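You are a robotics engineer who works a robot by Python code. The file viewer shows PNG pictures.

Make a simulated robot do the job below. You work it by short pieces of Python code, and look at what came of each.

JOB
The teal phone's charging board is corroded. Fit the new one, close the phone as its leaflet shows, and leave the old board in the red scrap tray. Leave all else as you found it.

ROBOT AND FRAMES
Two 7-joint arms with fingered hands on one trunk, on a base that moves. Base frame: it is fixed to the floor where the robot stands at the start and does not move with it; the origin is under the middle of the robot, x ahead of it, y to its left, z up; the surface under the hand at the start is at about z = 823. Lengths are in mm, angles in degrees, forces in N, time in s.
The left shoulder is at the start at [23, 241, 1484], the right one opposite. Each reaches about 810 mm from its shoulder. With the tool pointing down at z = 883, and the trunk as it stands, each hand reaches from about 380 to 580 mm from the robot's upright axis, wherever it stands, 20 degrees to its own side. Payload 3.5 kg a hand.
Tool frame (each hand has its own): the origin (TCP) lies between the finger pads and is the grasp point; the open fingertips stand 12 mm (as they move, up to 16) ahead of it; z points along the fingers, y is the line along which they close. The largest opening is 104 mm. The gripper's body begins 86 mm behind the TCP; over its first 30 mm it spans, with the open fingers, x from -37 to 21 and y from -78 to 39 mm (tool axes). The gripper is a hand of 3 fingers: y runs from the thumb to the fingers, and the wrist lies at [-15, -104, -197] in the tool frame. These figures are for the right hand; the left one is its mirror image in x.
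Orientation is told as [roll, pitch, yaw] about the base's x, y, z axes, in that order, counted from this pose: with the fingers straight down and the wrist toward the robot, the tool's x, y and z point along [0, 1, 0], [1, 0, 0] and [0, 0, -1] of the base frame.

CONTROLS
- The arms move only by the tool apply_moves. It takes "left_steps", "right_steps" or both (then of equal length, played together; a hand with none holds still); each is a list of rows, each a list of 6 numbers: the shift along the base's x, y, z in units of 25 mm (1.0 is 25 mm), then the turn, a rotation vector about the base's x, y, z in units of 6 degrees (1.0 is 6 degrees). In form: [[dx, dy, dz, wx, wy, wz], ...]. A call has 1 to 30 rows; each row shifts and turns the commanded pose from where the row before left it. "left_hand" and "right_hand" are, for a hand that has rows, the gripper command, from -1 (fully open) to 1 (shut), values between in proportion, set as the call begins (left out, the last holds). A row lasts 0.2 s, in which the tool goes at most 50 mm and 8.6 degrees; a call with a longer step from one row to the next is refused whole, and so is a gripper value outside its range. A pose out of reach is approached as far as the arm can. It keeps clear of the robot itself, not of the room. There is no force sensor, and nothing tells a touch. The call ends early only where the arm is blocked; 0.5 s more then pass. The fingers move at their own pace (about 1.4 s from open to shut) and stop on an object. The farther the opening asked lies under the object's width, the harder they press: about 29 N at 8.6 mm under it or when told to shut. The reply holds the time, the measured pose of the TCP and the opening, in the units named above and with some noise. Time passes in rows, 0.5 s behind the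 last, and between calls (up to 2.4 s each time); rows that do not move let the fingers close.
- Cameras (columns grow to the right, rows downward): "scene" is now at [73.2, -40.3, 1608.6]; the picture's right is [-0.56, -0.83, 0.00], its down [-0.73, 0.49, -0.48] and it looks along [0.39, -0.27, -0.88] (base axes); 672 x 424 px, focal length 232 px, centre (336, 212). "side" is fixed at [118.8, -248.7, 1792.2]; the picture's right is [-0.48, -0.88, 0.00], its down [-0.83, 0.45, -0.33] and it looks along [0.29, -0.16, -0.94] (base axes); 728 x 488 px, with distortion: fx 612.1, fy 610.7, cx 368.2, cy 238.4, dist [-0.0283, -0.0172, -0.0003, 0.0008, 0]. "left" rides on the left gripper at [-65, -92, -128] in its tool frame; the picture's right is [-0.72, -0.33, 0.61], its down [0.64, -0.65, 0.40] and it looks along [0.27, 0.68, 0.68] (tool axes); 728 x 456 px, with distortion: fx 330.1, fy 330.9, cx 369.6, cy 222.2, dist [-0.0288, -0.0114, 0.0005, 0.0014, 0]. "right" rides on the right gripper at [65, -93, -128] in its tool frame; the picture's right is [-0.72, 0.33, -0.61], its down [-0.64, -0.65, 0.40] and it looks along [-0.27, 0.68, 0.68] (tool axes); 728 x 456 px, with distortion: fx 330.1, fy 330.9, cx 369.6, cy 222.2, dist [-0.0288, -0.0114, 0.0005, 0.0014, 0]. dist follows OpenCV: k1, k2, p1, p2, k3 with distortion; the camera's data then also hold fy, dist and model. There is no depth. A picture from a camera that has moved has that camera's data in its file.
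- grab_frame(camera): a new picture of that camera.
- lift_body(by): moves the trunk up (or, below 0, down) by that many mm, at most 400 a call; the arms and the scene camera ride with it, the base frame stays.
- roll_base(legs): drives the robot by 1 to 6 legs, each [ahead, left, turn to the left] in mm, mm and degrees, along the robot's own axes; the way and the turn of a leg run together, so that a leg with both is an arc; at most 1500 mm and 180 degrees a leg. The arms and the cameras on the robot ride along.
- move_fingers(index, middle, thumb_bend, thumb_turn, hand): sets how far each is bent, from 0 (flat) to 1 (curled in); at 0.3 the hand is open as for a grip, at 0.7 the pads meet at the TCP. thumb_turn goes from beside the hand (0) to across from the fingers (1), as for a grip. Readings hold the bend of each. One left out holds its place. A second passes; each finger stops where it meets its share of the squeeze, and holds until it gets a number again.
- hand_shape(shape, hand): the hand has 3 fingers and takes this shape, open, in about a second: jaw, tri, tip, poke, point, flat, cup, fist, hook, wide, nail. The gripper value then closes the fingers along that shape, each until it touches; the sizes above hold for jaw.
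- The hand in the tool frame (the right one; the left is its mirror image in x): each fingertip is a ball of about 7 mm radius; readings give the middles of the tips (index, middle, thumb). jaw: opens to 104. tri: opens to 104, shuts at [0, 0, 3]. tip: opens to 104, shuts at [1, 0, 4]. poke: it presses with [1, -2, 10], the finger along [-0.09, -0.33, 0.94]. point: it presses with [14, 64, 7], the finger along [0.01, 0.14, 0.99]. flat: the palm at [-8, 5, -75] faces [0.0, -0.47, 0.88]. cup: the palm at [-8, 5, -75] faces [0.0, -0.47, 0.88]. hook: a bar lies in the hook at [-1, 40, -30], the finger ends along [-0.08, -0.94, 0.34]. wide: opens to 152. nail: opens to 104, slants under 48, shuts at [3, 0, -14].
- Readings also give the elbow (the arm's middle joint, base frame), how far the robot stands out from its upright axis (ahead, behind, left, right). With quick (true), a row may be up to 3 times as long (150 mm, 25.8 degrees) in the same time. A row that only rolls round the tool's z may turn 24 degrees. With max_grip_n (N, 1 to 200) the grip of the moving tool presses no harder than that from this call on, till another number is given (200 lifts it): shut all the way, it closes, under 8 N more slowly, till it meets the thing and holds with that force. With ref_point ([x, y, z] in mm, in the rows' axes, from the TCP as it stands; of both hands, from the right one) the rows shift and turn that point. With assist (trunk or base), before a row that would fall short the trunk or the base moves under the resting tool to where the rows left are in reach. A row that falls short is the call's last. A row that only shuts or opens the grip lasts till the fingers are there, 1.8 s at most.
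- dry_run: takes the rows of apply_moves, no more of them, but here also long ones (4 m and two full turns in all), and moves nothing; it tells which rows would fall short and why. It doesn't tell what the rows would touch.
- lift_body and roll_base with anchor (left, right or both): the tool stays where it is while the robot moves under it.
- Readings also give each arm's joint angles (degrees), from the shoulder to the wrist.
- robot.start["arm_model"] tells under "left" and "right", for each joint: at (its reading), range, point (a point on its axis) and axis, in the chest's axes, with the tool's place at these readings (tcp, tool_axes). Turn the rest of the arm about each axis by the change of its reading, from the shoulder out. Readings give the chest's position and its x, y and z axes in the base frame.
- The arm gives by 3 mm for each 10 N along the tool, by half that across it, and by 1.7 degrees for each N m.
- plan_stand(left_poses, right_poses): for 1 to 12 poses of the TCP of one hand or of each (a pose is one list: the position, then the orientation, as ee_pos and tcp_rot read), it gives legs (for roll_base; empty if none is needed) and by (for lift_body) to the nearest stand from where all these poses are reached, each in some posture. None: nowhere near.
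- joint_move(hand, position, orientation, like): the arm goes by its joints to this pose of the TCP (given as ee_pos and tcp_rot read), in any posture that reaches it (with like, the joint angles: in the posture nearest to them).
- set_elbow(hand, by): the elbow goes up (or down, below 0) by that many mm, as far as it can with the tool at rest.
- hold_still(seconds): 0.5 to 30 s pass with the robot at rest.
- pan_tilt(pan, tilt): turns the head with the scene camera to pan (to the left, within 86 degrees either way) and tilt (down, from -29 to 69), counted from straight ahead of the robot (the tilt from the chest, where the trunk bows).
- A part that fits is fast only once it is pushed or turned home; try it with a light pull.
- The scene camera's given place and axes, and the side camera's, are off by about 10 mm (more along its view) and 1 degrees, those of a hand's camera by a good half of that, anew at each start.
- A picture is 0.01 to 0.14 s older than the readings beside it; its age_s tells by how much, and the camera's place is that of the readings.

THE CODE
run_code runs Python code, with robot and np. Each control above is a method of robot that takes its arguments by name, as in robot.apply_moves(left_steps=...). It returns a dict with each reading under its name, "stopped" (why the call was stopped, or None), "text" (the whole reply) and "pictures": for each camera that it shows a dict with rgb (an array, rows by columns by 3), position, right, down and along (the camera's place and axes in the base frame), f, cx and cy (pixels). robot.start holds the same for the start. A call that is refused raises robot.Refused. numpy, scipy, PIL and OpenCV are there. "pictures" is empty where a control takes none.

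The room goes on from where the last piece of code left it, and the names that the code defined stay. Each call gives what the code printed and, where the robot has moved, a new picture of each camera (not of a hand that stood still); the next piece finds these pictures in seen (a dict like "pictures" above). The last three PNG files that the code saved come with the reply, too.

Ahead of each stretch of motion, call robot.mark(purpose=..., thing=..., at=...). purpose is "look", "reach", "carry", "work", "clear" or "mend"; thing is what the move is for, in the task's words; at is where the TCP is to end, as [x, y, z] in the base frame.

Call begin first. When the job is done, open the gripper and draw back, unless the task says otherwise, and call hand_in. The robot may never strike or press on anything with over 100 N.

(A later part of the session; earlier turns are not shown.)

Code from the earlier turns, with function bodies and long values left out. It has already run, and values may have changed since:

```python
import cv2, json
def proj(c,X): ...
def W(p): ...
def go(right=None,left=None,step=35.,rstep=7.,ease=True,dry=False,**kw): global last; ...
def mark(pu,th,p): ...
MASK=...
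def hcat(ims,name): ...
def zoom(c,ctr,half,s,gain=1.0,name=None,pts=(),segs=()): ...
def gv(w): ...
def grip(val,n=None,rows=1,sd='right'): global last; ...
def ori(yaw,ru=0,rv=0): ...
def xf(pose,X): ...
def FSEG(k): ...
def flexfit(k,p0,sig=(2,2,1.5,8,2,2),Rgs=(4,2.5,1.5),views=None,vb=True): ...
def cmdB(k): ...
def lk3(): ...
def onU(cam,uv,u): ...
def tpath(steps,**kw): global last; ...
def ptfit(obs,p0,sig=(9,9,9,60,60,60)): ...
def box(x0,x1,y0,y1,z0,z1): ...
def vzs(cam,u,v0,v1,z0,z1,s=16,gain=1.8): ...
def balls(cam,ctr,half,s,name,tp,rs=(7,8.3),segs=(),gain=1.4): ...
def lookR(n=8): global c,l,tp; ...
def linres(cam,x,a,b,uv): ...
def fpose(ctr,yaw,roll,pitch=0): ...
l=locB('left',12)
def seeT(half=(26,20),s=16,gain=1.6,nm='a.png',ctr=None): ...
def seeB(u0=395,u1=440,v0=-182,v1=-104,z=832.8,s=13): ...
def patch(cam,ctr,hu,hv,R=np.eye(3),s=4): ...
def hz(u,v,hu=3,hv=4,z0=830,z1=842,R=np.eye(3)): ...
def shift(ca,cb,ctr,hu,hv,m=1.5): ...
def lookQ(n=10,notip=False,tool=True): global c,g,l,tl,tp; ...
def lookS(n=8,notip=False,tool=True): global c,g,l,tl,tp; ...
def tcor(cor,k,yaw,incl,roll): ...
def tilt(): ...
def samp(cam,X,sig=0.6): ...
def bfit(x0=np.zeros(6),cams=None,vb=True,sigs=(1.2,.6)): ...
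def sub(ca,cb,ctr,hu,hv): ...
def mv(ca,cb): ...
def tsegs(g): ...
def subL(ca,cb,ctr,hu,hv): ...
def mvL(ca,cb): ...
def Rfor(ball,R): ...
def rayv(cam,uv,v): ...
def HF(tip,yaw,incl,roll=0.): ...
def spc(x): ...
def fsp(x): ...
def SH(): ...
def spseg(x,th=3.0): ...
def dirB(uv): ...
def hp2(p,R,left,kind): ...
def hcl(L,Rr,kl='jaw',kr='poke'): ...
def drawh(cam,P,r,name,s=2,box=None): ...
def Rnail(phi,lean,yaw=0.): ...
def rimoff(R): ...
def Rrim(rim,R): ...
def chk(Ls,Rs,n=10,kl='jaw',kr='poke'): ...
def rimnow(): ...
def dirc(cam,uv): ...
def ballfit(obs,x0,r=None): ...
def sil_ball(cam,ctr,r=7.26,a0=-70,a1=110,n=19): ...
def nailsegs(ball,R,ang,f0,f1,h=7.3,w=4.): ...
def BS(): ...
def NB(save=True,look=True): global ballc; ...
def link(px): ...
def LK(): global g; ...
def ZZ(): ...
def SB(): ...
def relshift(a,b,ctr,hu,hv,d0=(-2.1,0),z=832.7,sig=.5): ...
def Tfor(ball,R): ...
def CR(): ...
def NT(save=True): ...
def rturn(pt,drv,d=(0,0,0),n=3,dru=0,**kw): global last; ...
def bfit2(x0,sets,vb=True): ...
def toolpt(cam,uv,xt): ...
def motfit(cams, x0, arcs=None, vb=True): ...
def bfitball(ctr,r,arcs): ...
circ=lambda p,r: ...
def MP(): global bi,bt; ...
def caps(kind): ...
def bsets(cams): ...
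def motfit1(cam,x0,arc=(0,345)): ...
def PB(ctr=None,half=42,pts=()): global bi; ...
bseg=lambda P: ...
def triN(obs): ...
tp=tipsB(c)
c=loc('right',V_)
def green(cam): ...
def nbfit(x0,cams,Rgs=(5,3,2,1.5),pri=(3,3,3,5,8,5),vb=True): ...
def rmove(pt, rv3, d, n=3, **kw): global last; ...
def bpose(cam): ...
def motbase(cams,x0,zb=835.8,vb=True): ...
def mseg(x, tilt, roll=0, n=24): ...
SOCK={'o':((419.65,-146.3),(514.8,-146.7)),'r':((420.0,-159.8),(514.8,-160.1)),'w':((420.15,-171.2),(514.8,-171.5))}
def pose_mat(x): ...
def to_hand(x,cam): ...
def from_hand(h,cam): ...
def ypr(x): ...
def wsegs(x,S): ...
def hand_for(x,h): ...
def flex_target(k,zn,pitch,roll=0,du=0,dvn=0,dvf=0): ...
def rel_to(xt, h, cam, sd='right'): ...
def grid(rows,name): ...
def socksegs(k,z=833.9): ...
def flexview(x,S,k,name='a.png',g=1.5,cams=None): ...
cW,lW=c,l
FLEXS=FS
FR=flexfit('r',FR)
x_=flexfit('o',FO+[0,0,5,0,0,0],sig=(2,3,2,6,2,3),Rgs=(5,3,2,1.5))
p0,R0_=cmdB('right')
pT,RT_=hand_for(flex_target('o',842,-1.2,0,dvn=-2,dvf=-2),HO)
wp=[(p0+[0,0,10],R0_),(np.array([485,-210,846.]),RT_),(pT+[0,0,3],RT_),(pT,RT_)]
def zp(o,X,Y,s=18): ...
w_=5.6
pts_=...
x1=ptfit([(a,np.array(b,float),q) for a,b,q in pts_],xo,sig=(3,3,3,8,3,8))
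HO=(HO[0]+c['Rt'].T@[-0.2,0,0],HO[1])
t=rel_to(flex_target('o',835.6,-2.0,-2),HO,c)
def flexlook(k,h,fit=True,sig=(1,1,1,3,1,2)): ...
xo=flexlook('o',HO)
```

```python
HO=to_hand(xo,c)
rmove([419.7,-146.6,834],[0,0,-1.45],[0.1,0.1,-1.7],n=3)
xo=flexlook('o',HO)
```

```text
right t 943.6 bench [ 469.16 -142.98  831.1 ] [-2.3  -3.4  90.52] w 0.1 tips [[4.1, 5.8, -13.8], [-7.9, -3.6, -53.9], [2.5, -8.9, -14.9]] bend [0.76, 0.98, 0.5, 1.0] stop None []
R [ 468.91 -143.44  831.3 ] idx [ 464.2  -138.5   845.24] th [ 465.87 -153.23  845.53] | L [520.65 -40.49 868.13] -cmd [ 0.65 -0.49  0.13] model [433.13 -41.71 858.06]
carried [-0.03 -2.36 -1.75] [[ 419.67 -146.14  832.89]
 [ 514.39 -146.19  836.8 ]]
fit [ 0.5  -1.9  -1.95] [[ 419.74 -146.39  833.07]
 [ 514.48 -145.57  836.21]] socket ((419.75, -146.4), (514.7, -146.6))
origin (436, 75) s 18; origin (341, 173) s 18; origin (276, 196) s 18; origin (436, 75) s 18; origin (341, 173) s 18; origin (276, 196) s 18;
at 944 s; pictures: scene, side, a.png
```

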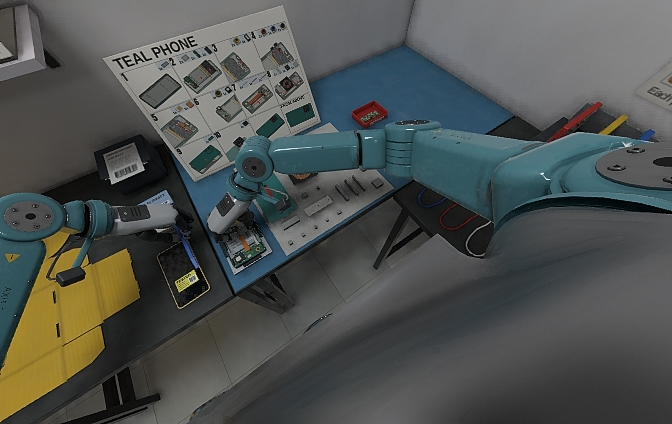

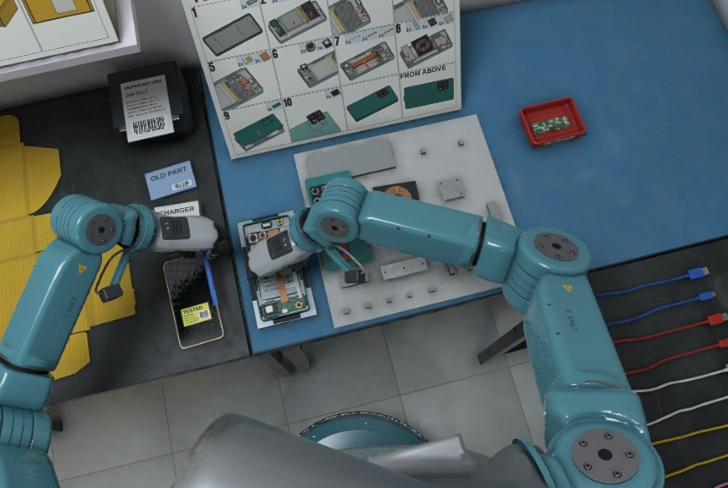

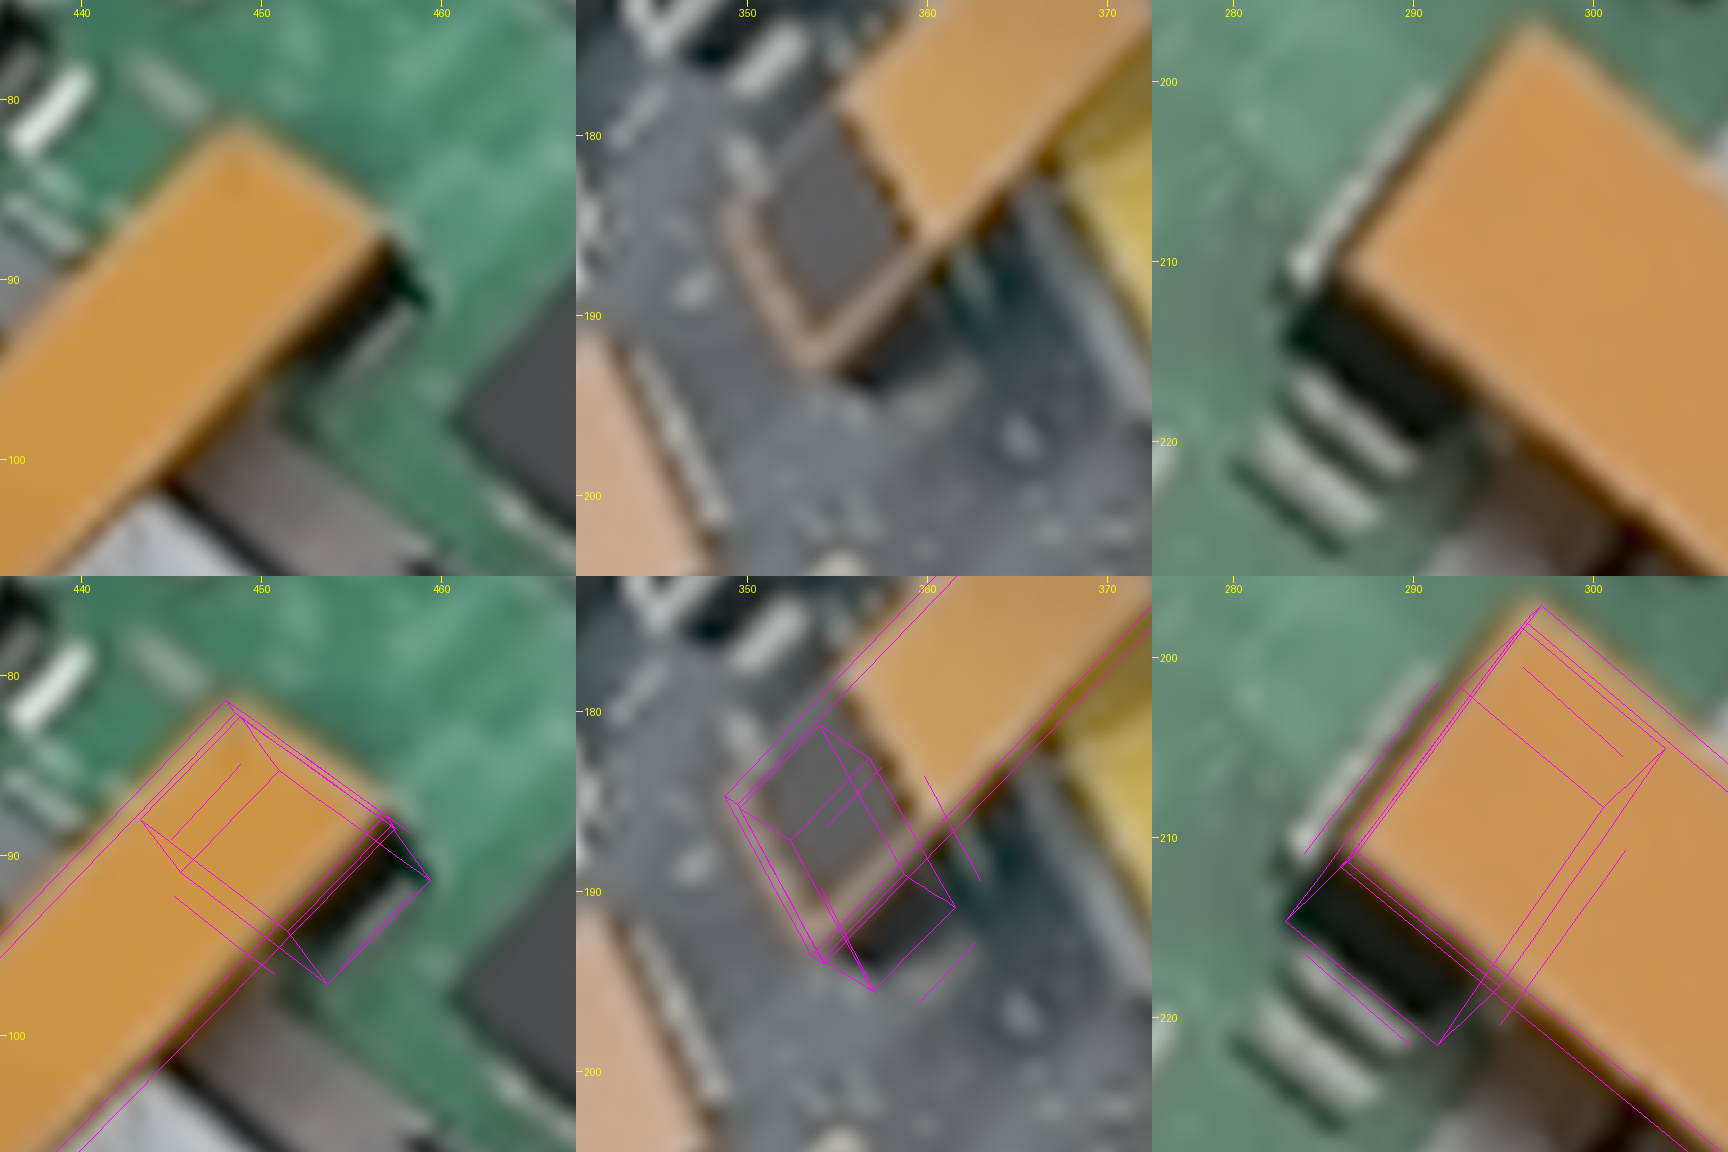

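```python
HO=to_hand(xo,c)
rmove([419.7,-146.4,833],[0,1.5,-0.6],[0.1,0,-0.2],n=3)
xo=flexlook('o',HO)
```

```text
right t 944.7 bench [ 469.43 -145.18  829.  ] [-1.   -3.6  89.52] w 0.1 tips [[4.1, 5.8, -13.8], [-7.9, -3.6, -53.9], [2.5, -8.9, -14.9]] bend [0.76, 0.98, 0.5, 1.0] stop None []
R [ 468.93 -143.94  829.54] idx [ 464.62 -138.98  843.6 ] th [ 466.06 -153.73  843.8 ] | L [520.62 -40.42 868.18] -cmd [ 0.62 -0.42  0.18] model [433.1  -41.64 858.09]
carried [-0.41 -0.6  -1.74] [[ 419.77 -146.12  832.41]
 [ 514.56 -146.79  833.4 ]]
fit [ 0.22 -0.62 -1.62] [[ 419.66 -146.99  832.7 ]
 [ 514.45 -146.62  833.72]] socket ((419.75, -146.4), (514.7, -146.6))
origin (436, 75) s 18; origin (343, 173) s 18; origin (276, 196) s 18; origin (436, 75) s 18; origin (343, 173) s 18; origin (276, 196) s 18;
at 945 s; pictures: scene, side, a.png
```

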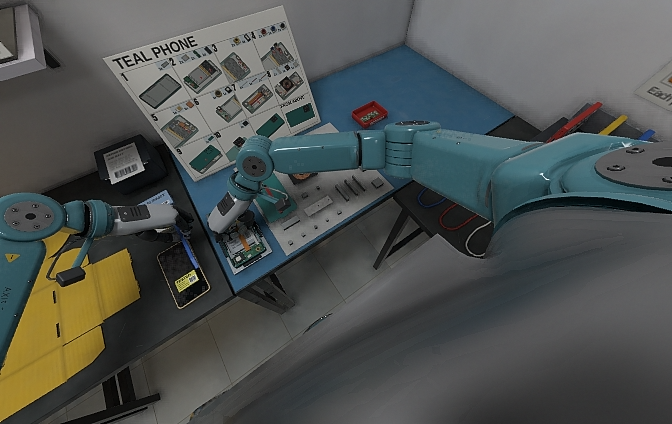

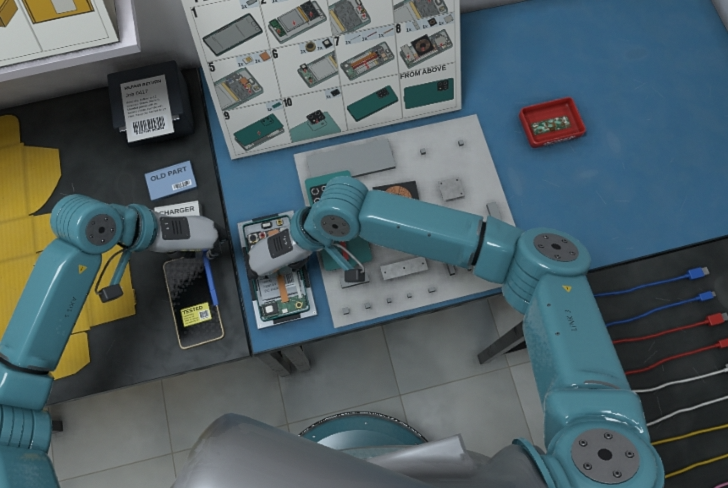

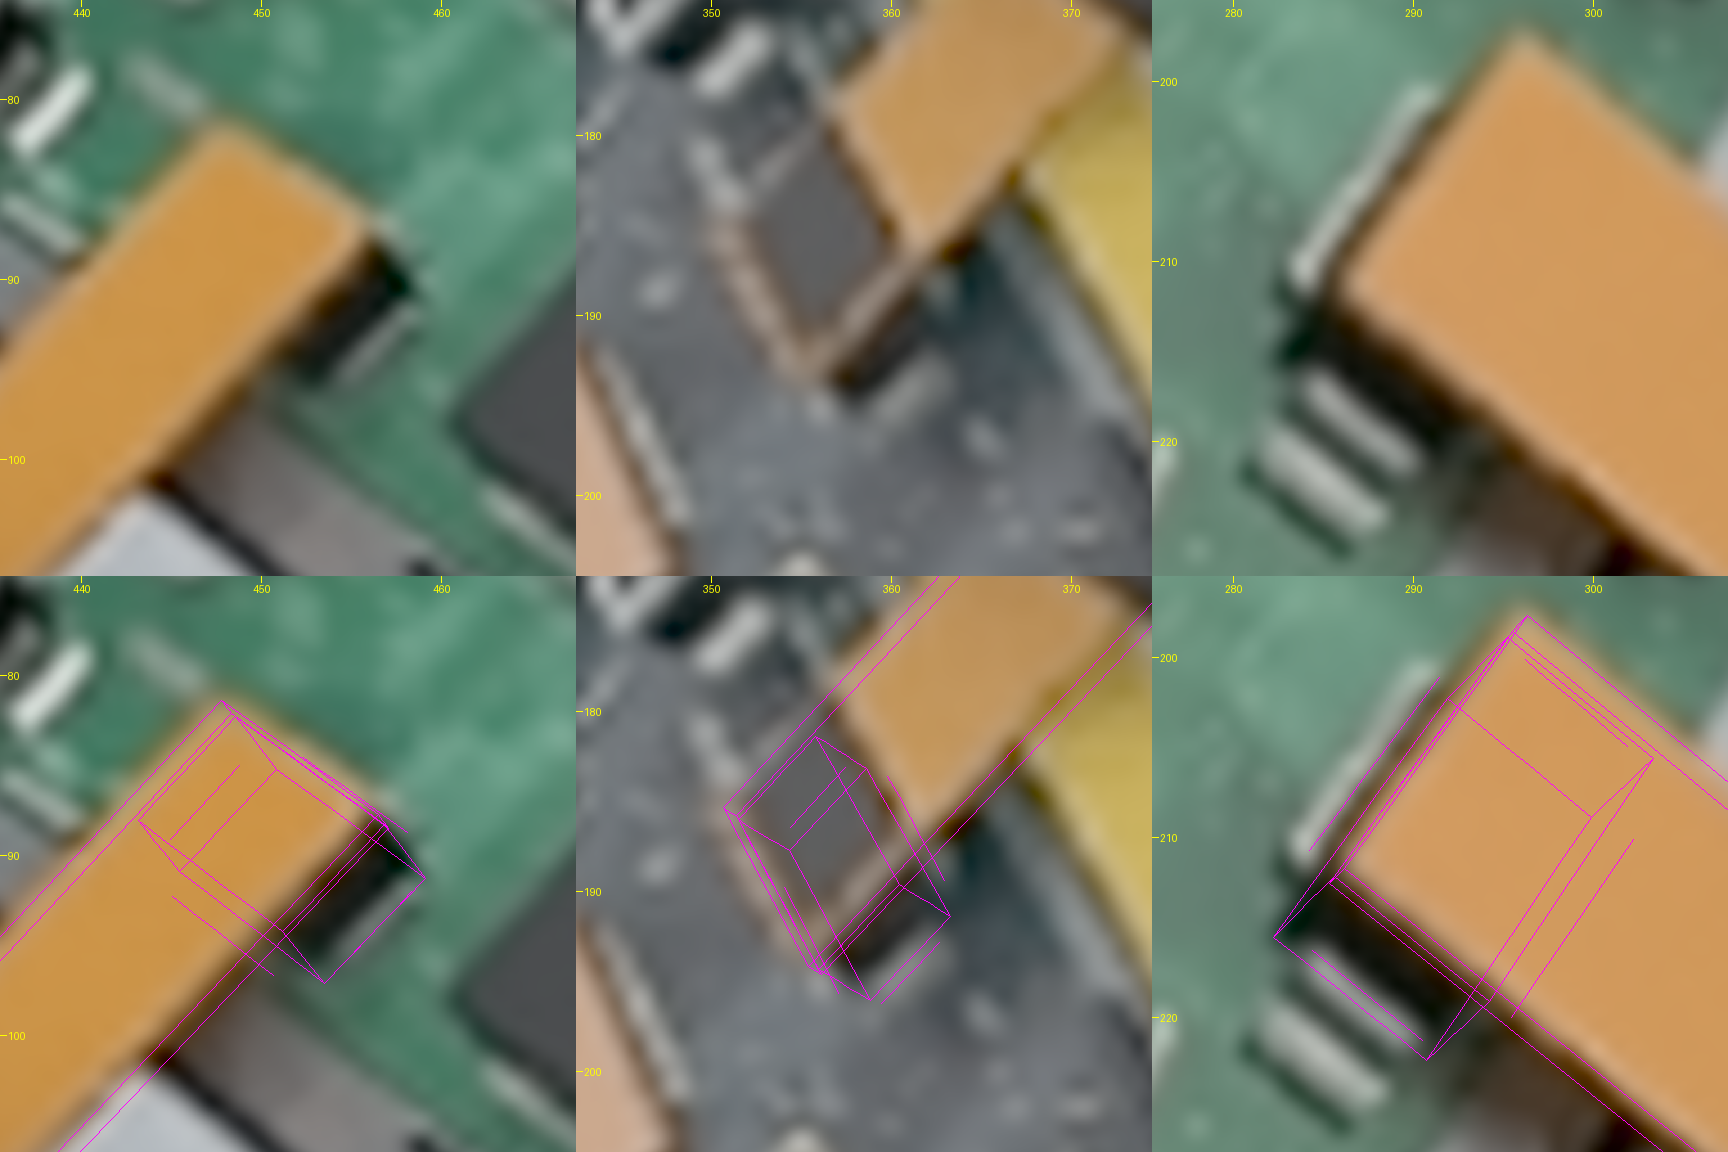

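```python
HO=to_hand(xo,c)
rmove([440,-146.4,833],[0,0.7,0],[0,0,0],n=2)
mark('clear','orange flex cable',[469,-144,845])
grip(gv(10),None,rows=3)
lookS(tool=False)
xo=flexfit('o',flex_target('o',832.8,0),sig=(1,1,1,3,1,2),Rgs=(3,2,1.5),vb=False); print('fit',ypr(xo),xf(xo,[(-47.4,0,-4),(47.4,0,-4)]).round(2))
flexview(flex_target('o',832.7,0),FLEXS('o'),'o')
zoom(c,tp[0]*.5+tp[2]*.5,(60,60),7,gain=1.6,name='b.png')
```

```text
right t 945.1 bench [ 469.34 -145.21  828.7 ] [-0.5  -3.6  89.42] w 0.1 tips [[4.1, 5.8, -13.8], [-7.9, -3.6, -53.9], [2.5, -8.9, -14.9]] bend [0.76, 0.98, 0.5, 1.0] stop None []
right t 946.9 bench [ 469.63 -145.54  828.8 ] [-0.5  -3.3  89.42] w 11.7 tips [[2.8, 12.0, -14.7], [-9.6, -3.3, -50.6], [1.4, -11.1, -16.0]] bend [0.74, 0.96, 0.5, 1.0] stop None []
R [ 469.13 -144.16  829.54] idx [ 466.32 -132.99  844.88] th [ 467.48 -156.14  844.86] | L [520.65 -40.39 868.08] -cmd [ 0.65 -0.39  0.08] model [433.13 -41.61 858.02]
fit [-1.48 -1.55  0.78] [[ 419.32 -145.19  831.88]
 [ 514.05 -147.62  834.44]]
origin (436, 76) s 18; origin (344, 174) s 18; origin (275, 196) s 18; origin (436, 76) s 18; origin (344, 174) s 18; origin (275, 196) s 18; origin (319, 199) s 7;
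at 947 s; pictures: scene, right, side, a.png, b.png
```

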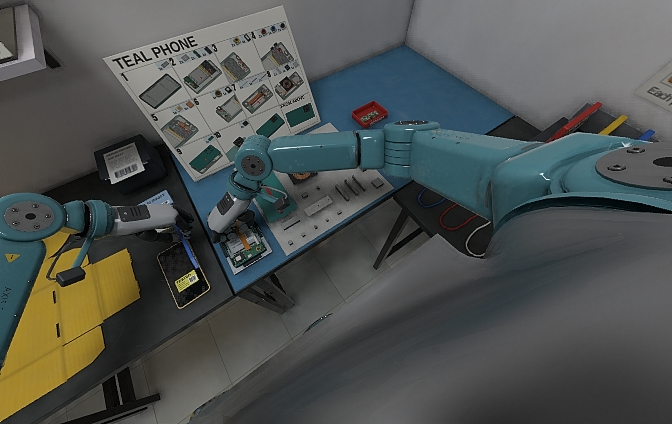

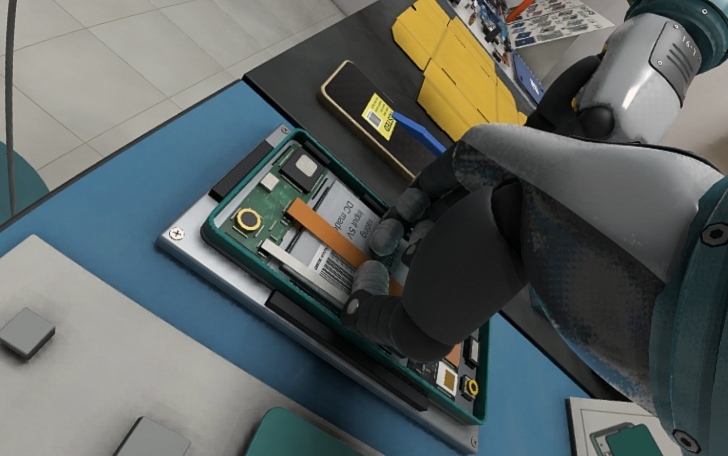

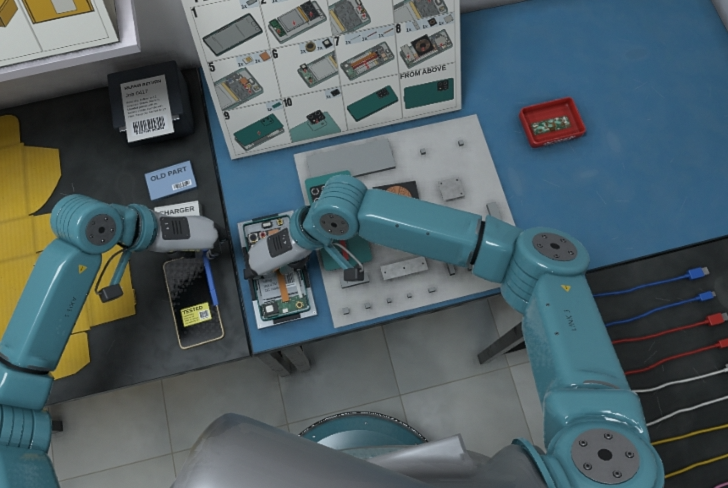

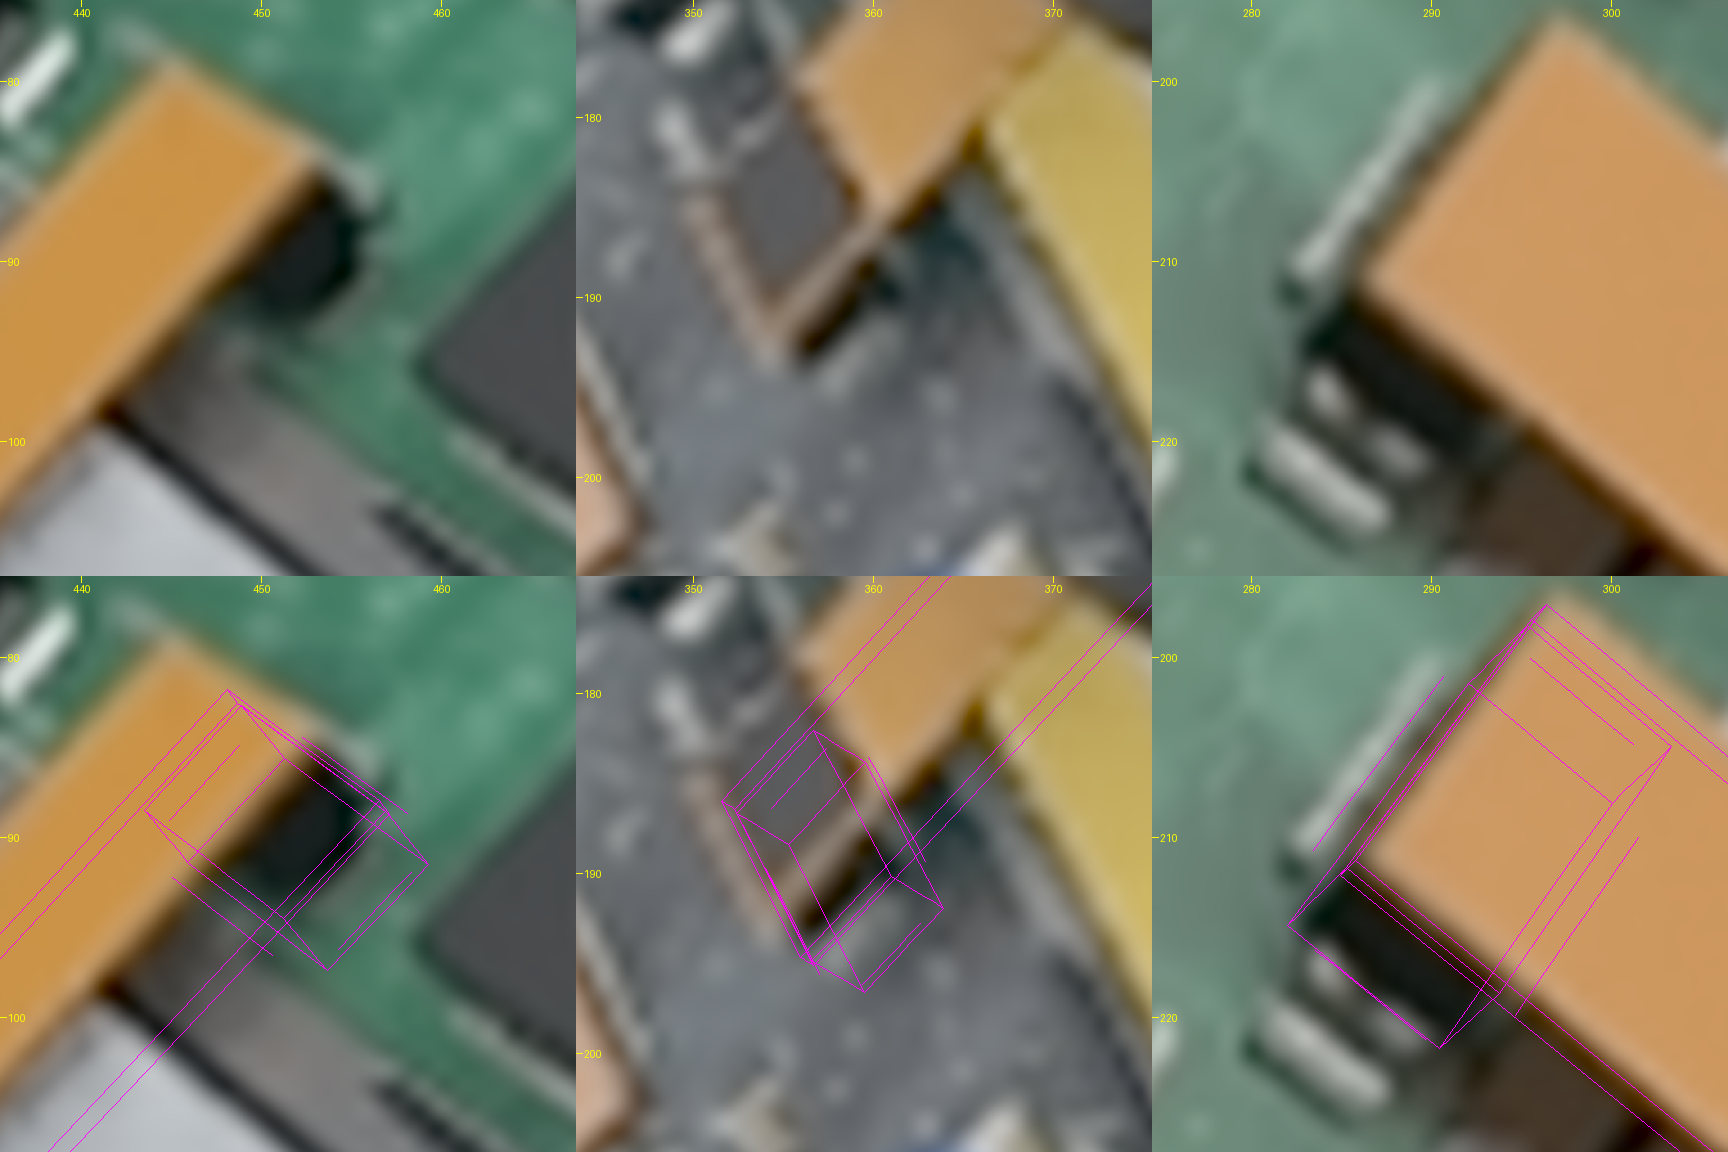

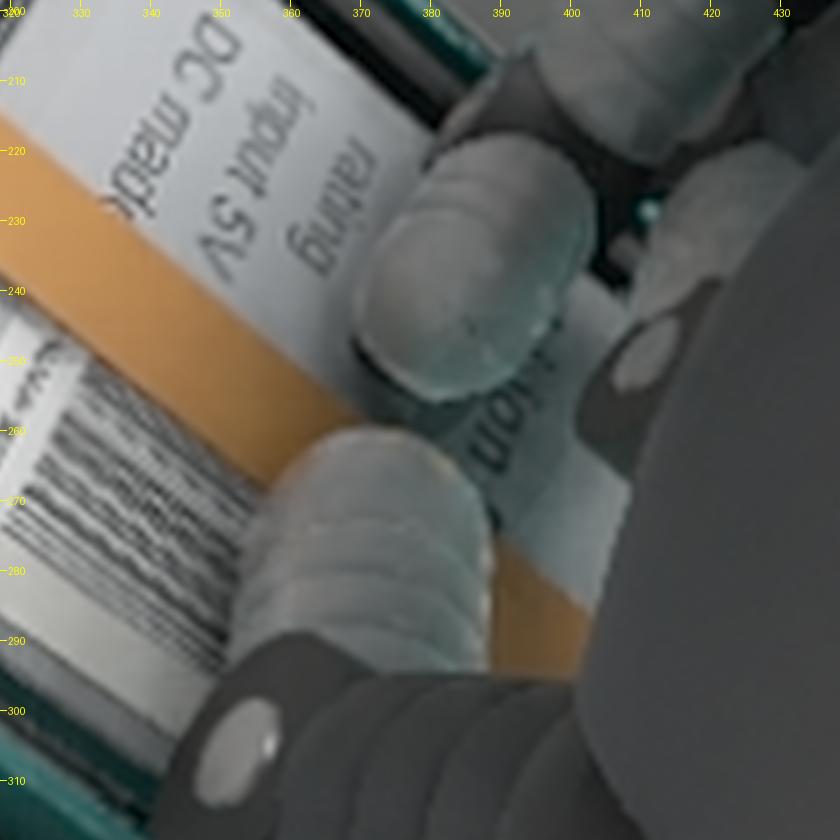

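```python
def shift_px(A,Bq,P,h=10):
    qa,qb=proj(A,W(np.array(P,float))),proj(Bq,W(np.array(P,float)))
    ga=cv2.getRectSubPix(A['fl'].mean(-1).astype(np.float32),(2*h+1,2*h+1),tuple(map(float,qa)))
    gb=cv2.getRectSubPix(Bq['fl'].mean(-1).astype(np.float32),(2*h+11,2*h+11),tuple(map(float,qb)))
    k=5; ga=cv2.resize(ga,None,fx=k,fy=k,interpolation=cv2.INTER_CUBIC); gb=cv2.resize(gb,None,fx=k,fy=k,interpolation=cv2.INTER_CUBIC)
    m=cv2.matchTemplate(gb,ga,cv2.TM_CCOEFF_NORMED); i=np.unravel_index(m.argmax(),m.shape); return (np.array(i[::-1])/k-5).round(1),round(float(m.max()),2)
for nm,P in [('motor',(407,-167,836)),('usb',(403,-143,835)),('spk',(411,-121,835.5)),('NLcorner',(397,-106,840)),('simpad',(535,-165,835)),('batFL',(503,-114,835.8)),('cams',(520,-118,837)),('holderNL',(385,-95,828))]:
    print(nm,shift_px(lW,l,P))
hcat([zoom(lW,[470,-140,835],(130,110),3.4,gain=1.3),zoom(l,[470,-140,835],(130,110),3.4,gain=1.3)],'a.png')
```

```text
motor (array([-0.6, -0.6]), 0.96)
usb (array([-1.4, -1.6]), 0.98)
spk (array([-2.2, -2.4]), 0.99)
NLcorner (array([-2.2, -2.8]), 0.81)
simpad (array([-0.6, -0.6]), 0.98)
batFL (array([-2.4, -2.2]), 0.97)
cams (array([-2.2, -2. ]), 0.92)
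holderNL (array([-0.2,  0. ]), 0.99)
origin (272, 40) s 3.4; origin (272, 40) s 3.4;
at 947 s; pictures: a.png
```

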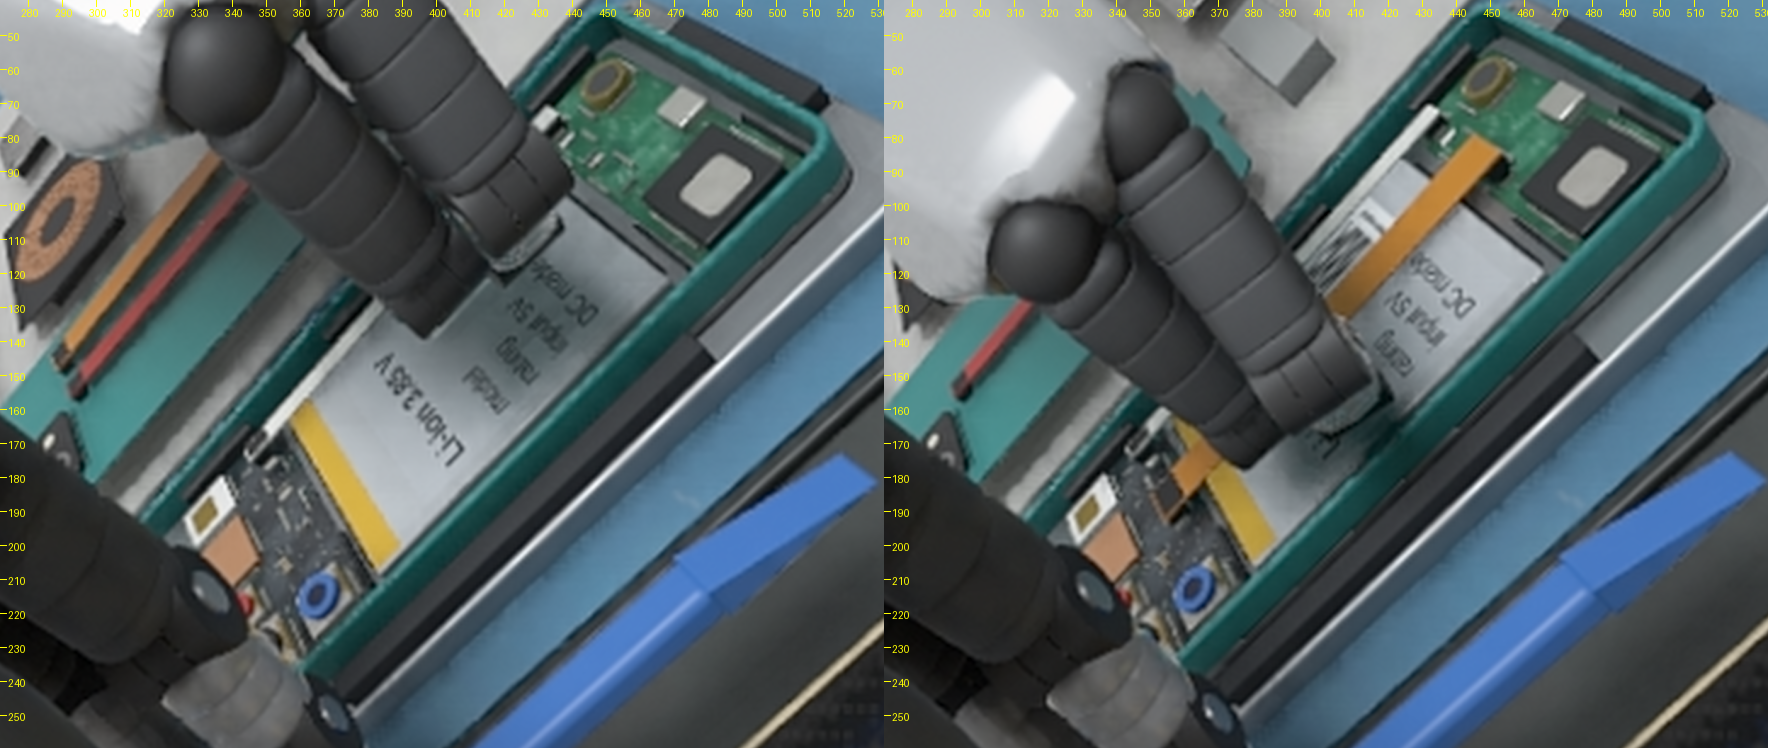

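```python
mark('mend','orange flex cable',[469,-144,830])
rmove([467.5,-152,836.5],[-4.5,0,0],[0,0,0.2],n=3)
lookS(tool=False)
for nm,P in [('motor',(407,-167,836)),('spk',(411,-121,835.5)),('simpad',(535,-165,835)),('cams',(520,-118,837))]: print(nm,shift_px(lW,l,P))
xo=flexfit('o',flex_target('o',832.8,0),sig=(1,1,1,3,1,2),Rgs=(3,2,1.5),vb=False); print('fit',ypr(xo),xf(xo,[(-47.4,0,-4),(47.4,0,-4)]).round(2))
flexview(flex_target('o',832.7,0),FLEXS('o'),'o')
zoom(c,tp[0]*.5+tp[2]*.5,(60,60),7,gain=1.6,name='b.png')
```

```text
right t 948.0 bench [ 468.79 -146.28  828.1 ] [-0.3   1.1  89.32] w 9.7 tips [[3.6, 10.9, -13.7], [-8.7, -4.5, -49.6], [3.2, -13.1, -15.0]] bend [0.74, 0.95, 0.5, 1.0] stop None []
R [ 469.13 -146.18  829.04] idx [ 465.58 -135.02  842.53] th [ 465.7  -158.99  844.24] | L [520.64 -40.56 868.19] -cmd [ 0.64 -0.56  0.19] model [433.12 -41.78 858.09]
motor (array([-0.4, -0.2]), 0.98)
spk (array([-0.6, -0.4]), 1.0)
simpad (array([ 0. , -0.4]), 0.99)
cams (array([-0.2, -0.6]), 0.97)
fit [-0.08  0.39 -1.91] [[ 419.77 -147.54  833.14]
 [ 514.57 -147.66  832.5 ]]
origin (437, 76) s 18; origin (344, 174) s 18; origin (277, 193) s 18; origin (437, 76) s 18; origin (344, 174) s 18; origin (277, 193) s 18; origin (315, 200) s 7;
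at 948 s; pictures: scene, right, side, a.png, b.png
```

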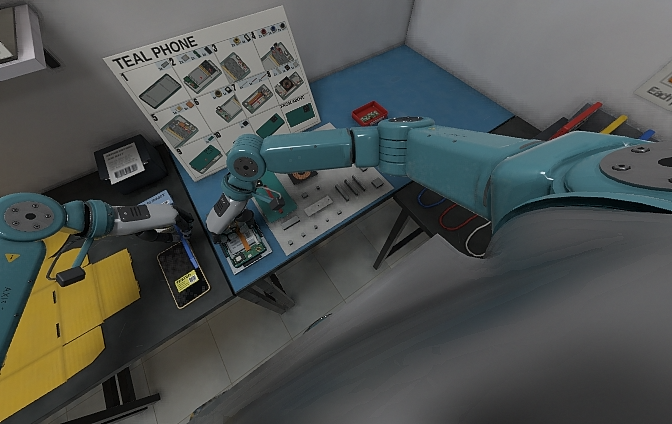

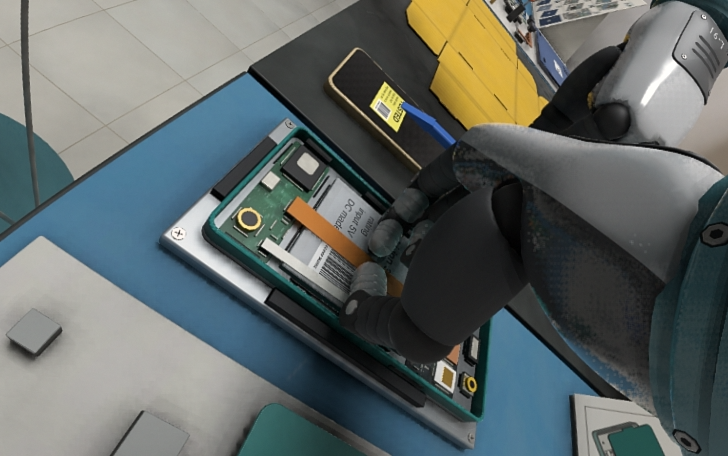

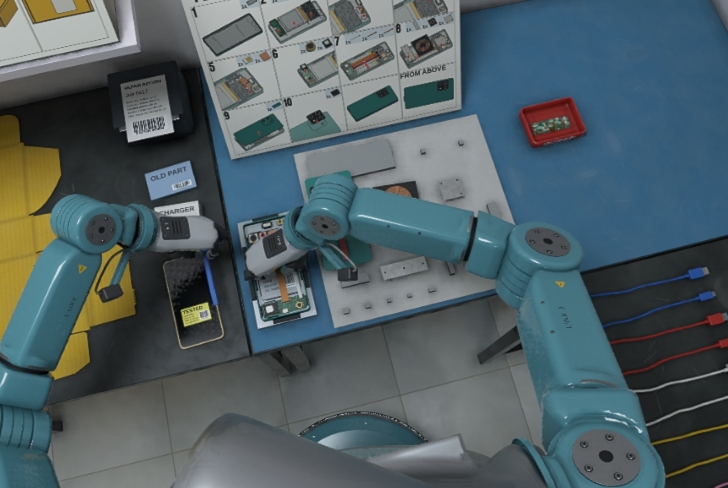

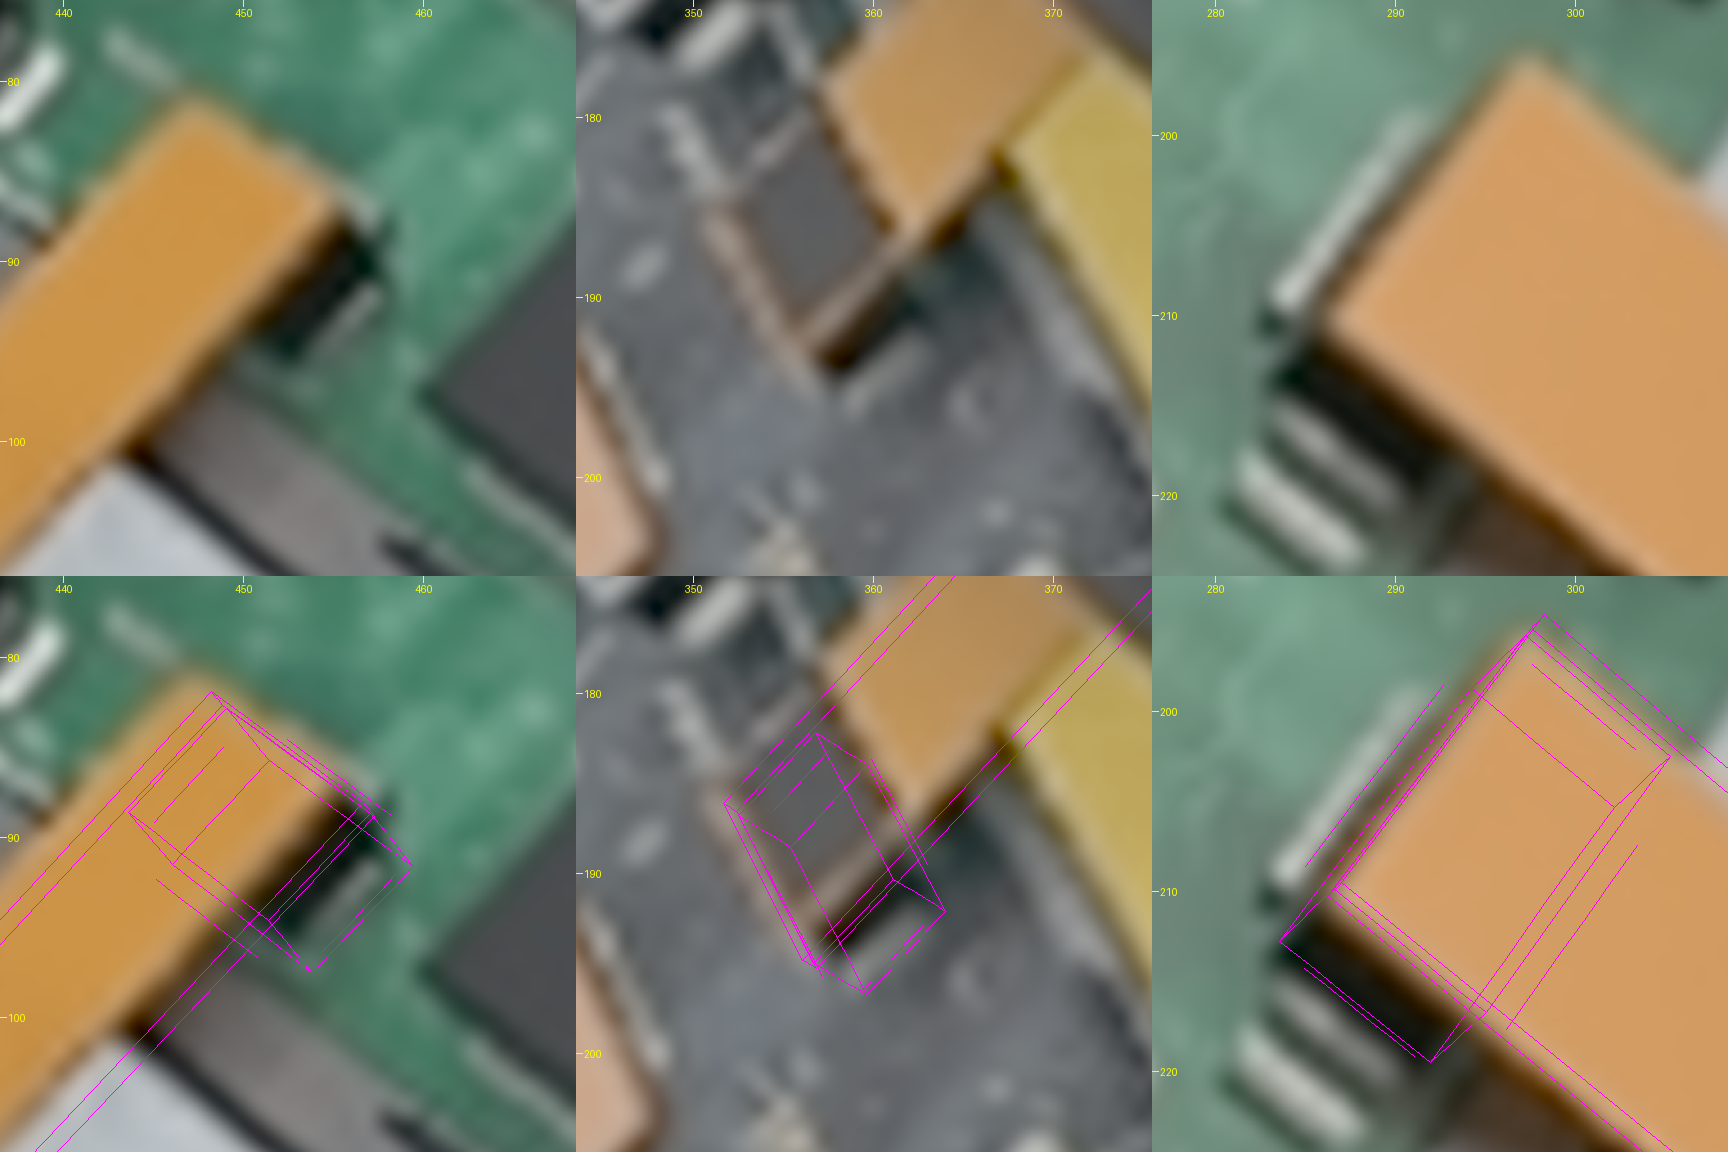

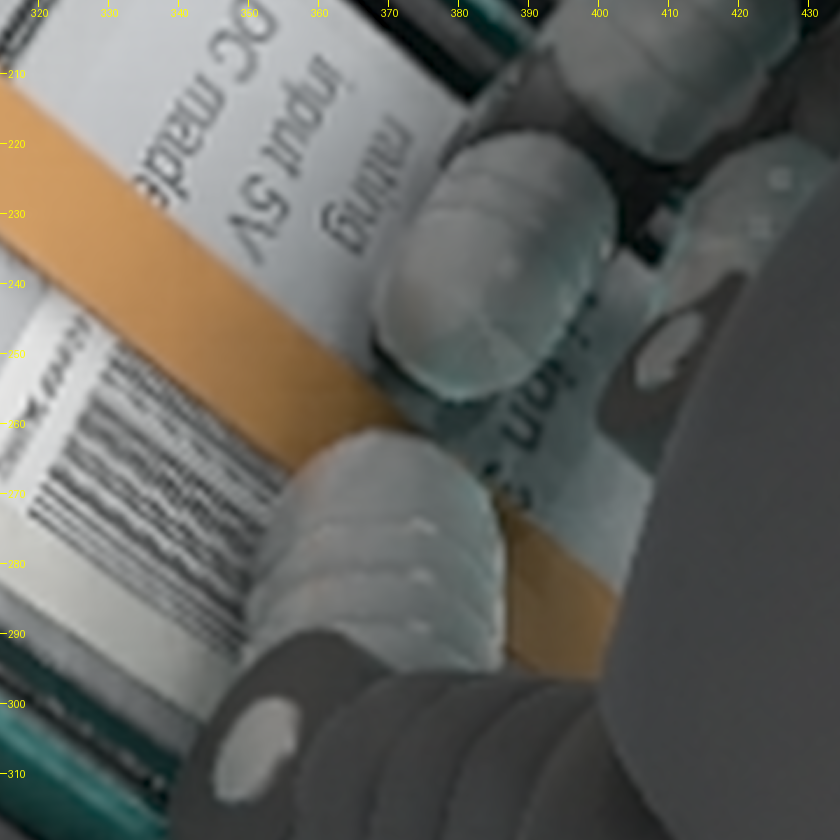

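```python
mark('reach','red flex cable',[514,-257,830])
p0,R0_=cmdB('right'); R1=ori(95,2.5,0)
go(right=[(p0+[0,0,6],R0_)],step=3)
go(right=[([475,-170,848],R1),([514,-257.5,845],R1),([514,-257.5,836],R1)],step=20,right_hand=gv(11),max_grip_n=20)
lookS(tool=False)
FR=flexfit('r',FR); print(ypr(FR),to_hand(FR,c)[0])
xo=flexfit('o',flex_target('o',832.8,0),sig=(1,1,1,3,1,2),Rgs=(3,2,1.5),vb=False,views=[(l,MASK['left'])])
xs=flex_target('o',832.7,0,dvn=-.6,dvf=-.6); a_,b_=xf(xs,[(-47.4,0,-4),(47.4,0,-4)])
flexview(xs,FLEXS('o'),'o',name='b.png',cams=[(l,a_),(l,b_),(c,a_)])
hcat([zoom(c,[500,-260,838],(70,70),6,gain=1.3,pts=[tp[0],tp[2]],segs=wsegs(FR,FSEG('r'))),zoom(l,[510,-260,838],(60,60),7,gain=1.3,pts=[tp[0],tp[2]],segs=wsegs(FR,FSEG('r')))],'a.png')
```

```text
right t 949.0 bench [ 467.75 -145.84  833.2 ] [-0.3   1.1  89.32] w 10.9 tips [[3.6, 13.1, -13.3], [-9.2, -4.1, -47.0], [2.7, -13.6, -14.2]] bend [0.74, 0.93, 0.5, 1.0] stop None []
right t 951.0 bench [ 514.75 -255.88  835.3 ] [-0.3  -2.7  94.82] w 10.9 tips [[3.6, 13.1, -13.3], [-9.2, -4.1, -47.0], [2.7, -13.6, -14.2]] bend [0.74, 0.93, 0.5, 1.0] stop None []
R [ 515.13 -255.2   835.93] idx [ 510.39 -243.1   849.8 ] th [ 513.6  -269.63  849.47] | L [520.78 -40.36 868.08] -cmd [ 0.78 -0.36  0.08] model [433.26 -41.6  858.  ]
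pose [ 511.01 -259.35  838.89   -0.75   -0.7    -1.2 ] n [39, 67] med 0.08 sd [0.09 0.06 0.05 0.48 0.09 0.12]
[-1.2  -0.71 -0.74] [ 4.45 -3.64 -3.15]
origin (436, 75) s 18; origin (343, 173) s 18; origin (307, 67) s 18; origin (436, 75) s 18; origin (343, 173) s 18; origin (307, 67) s 18; origin (272, 187) s 6; origin (264, 57) s 7;
at 951 s; pictures: scene, right, side, b.png, a.png
```

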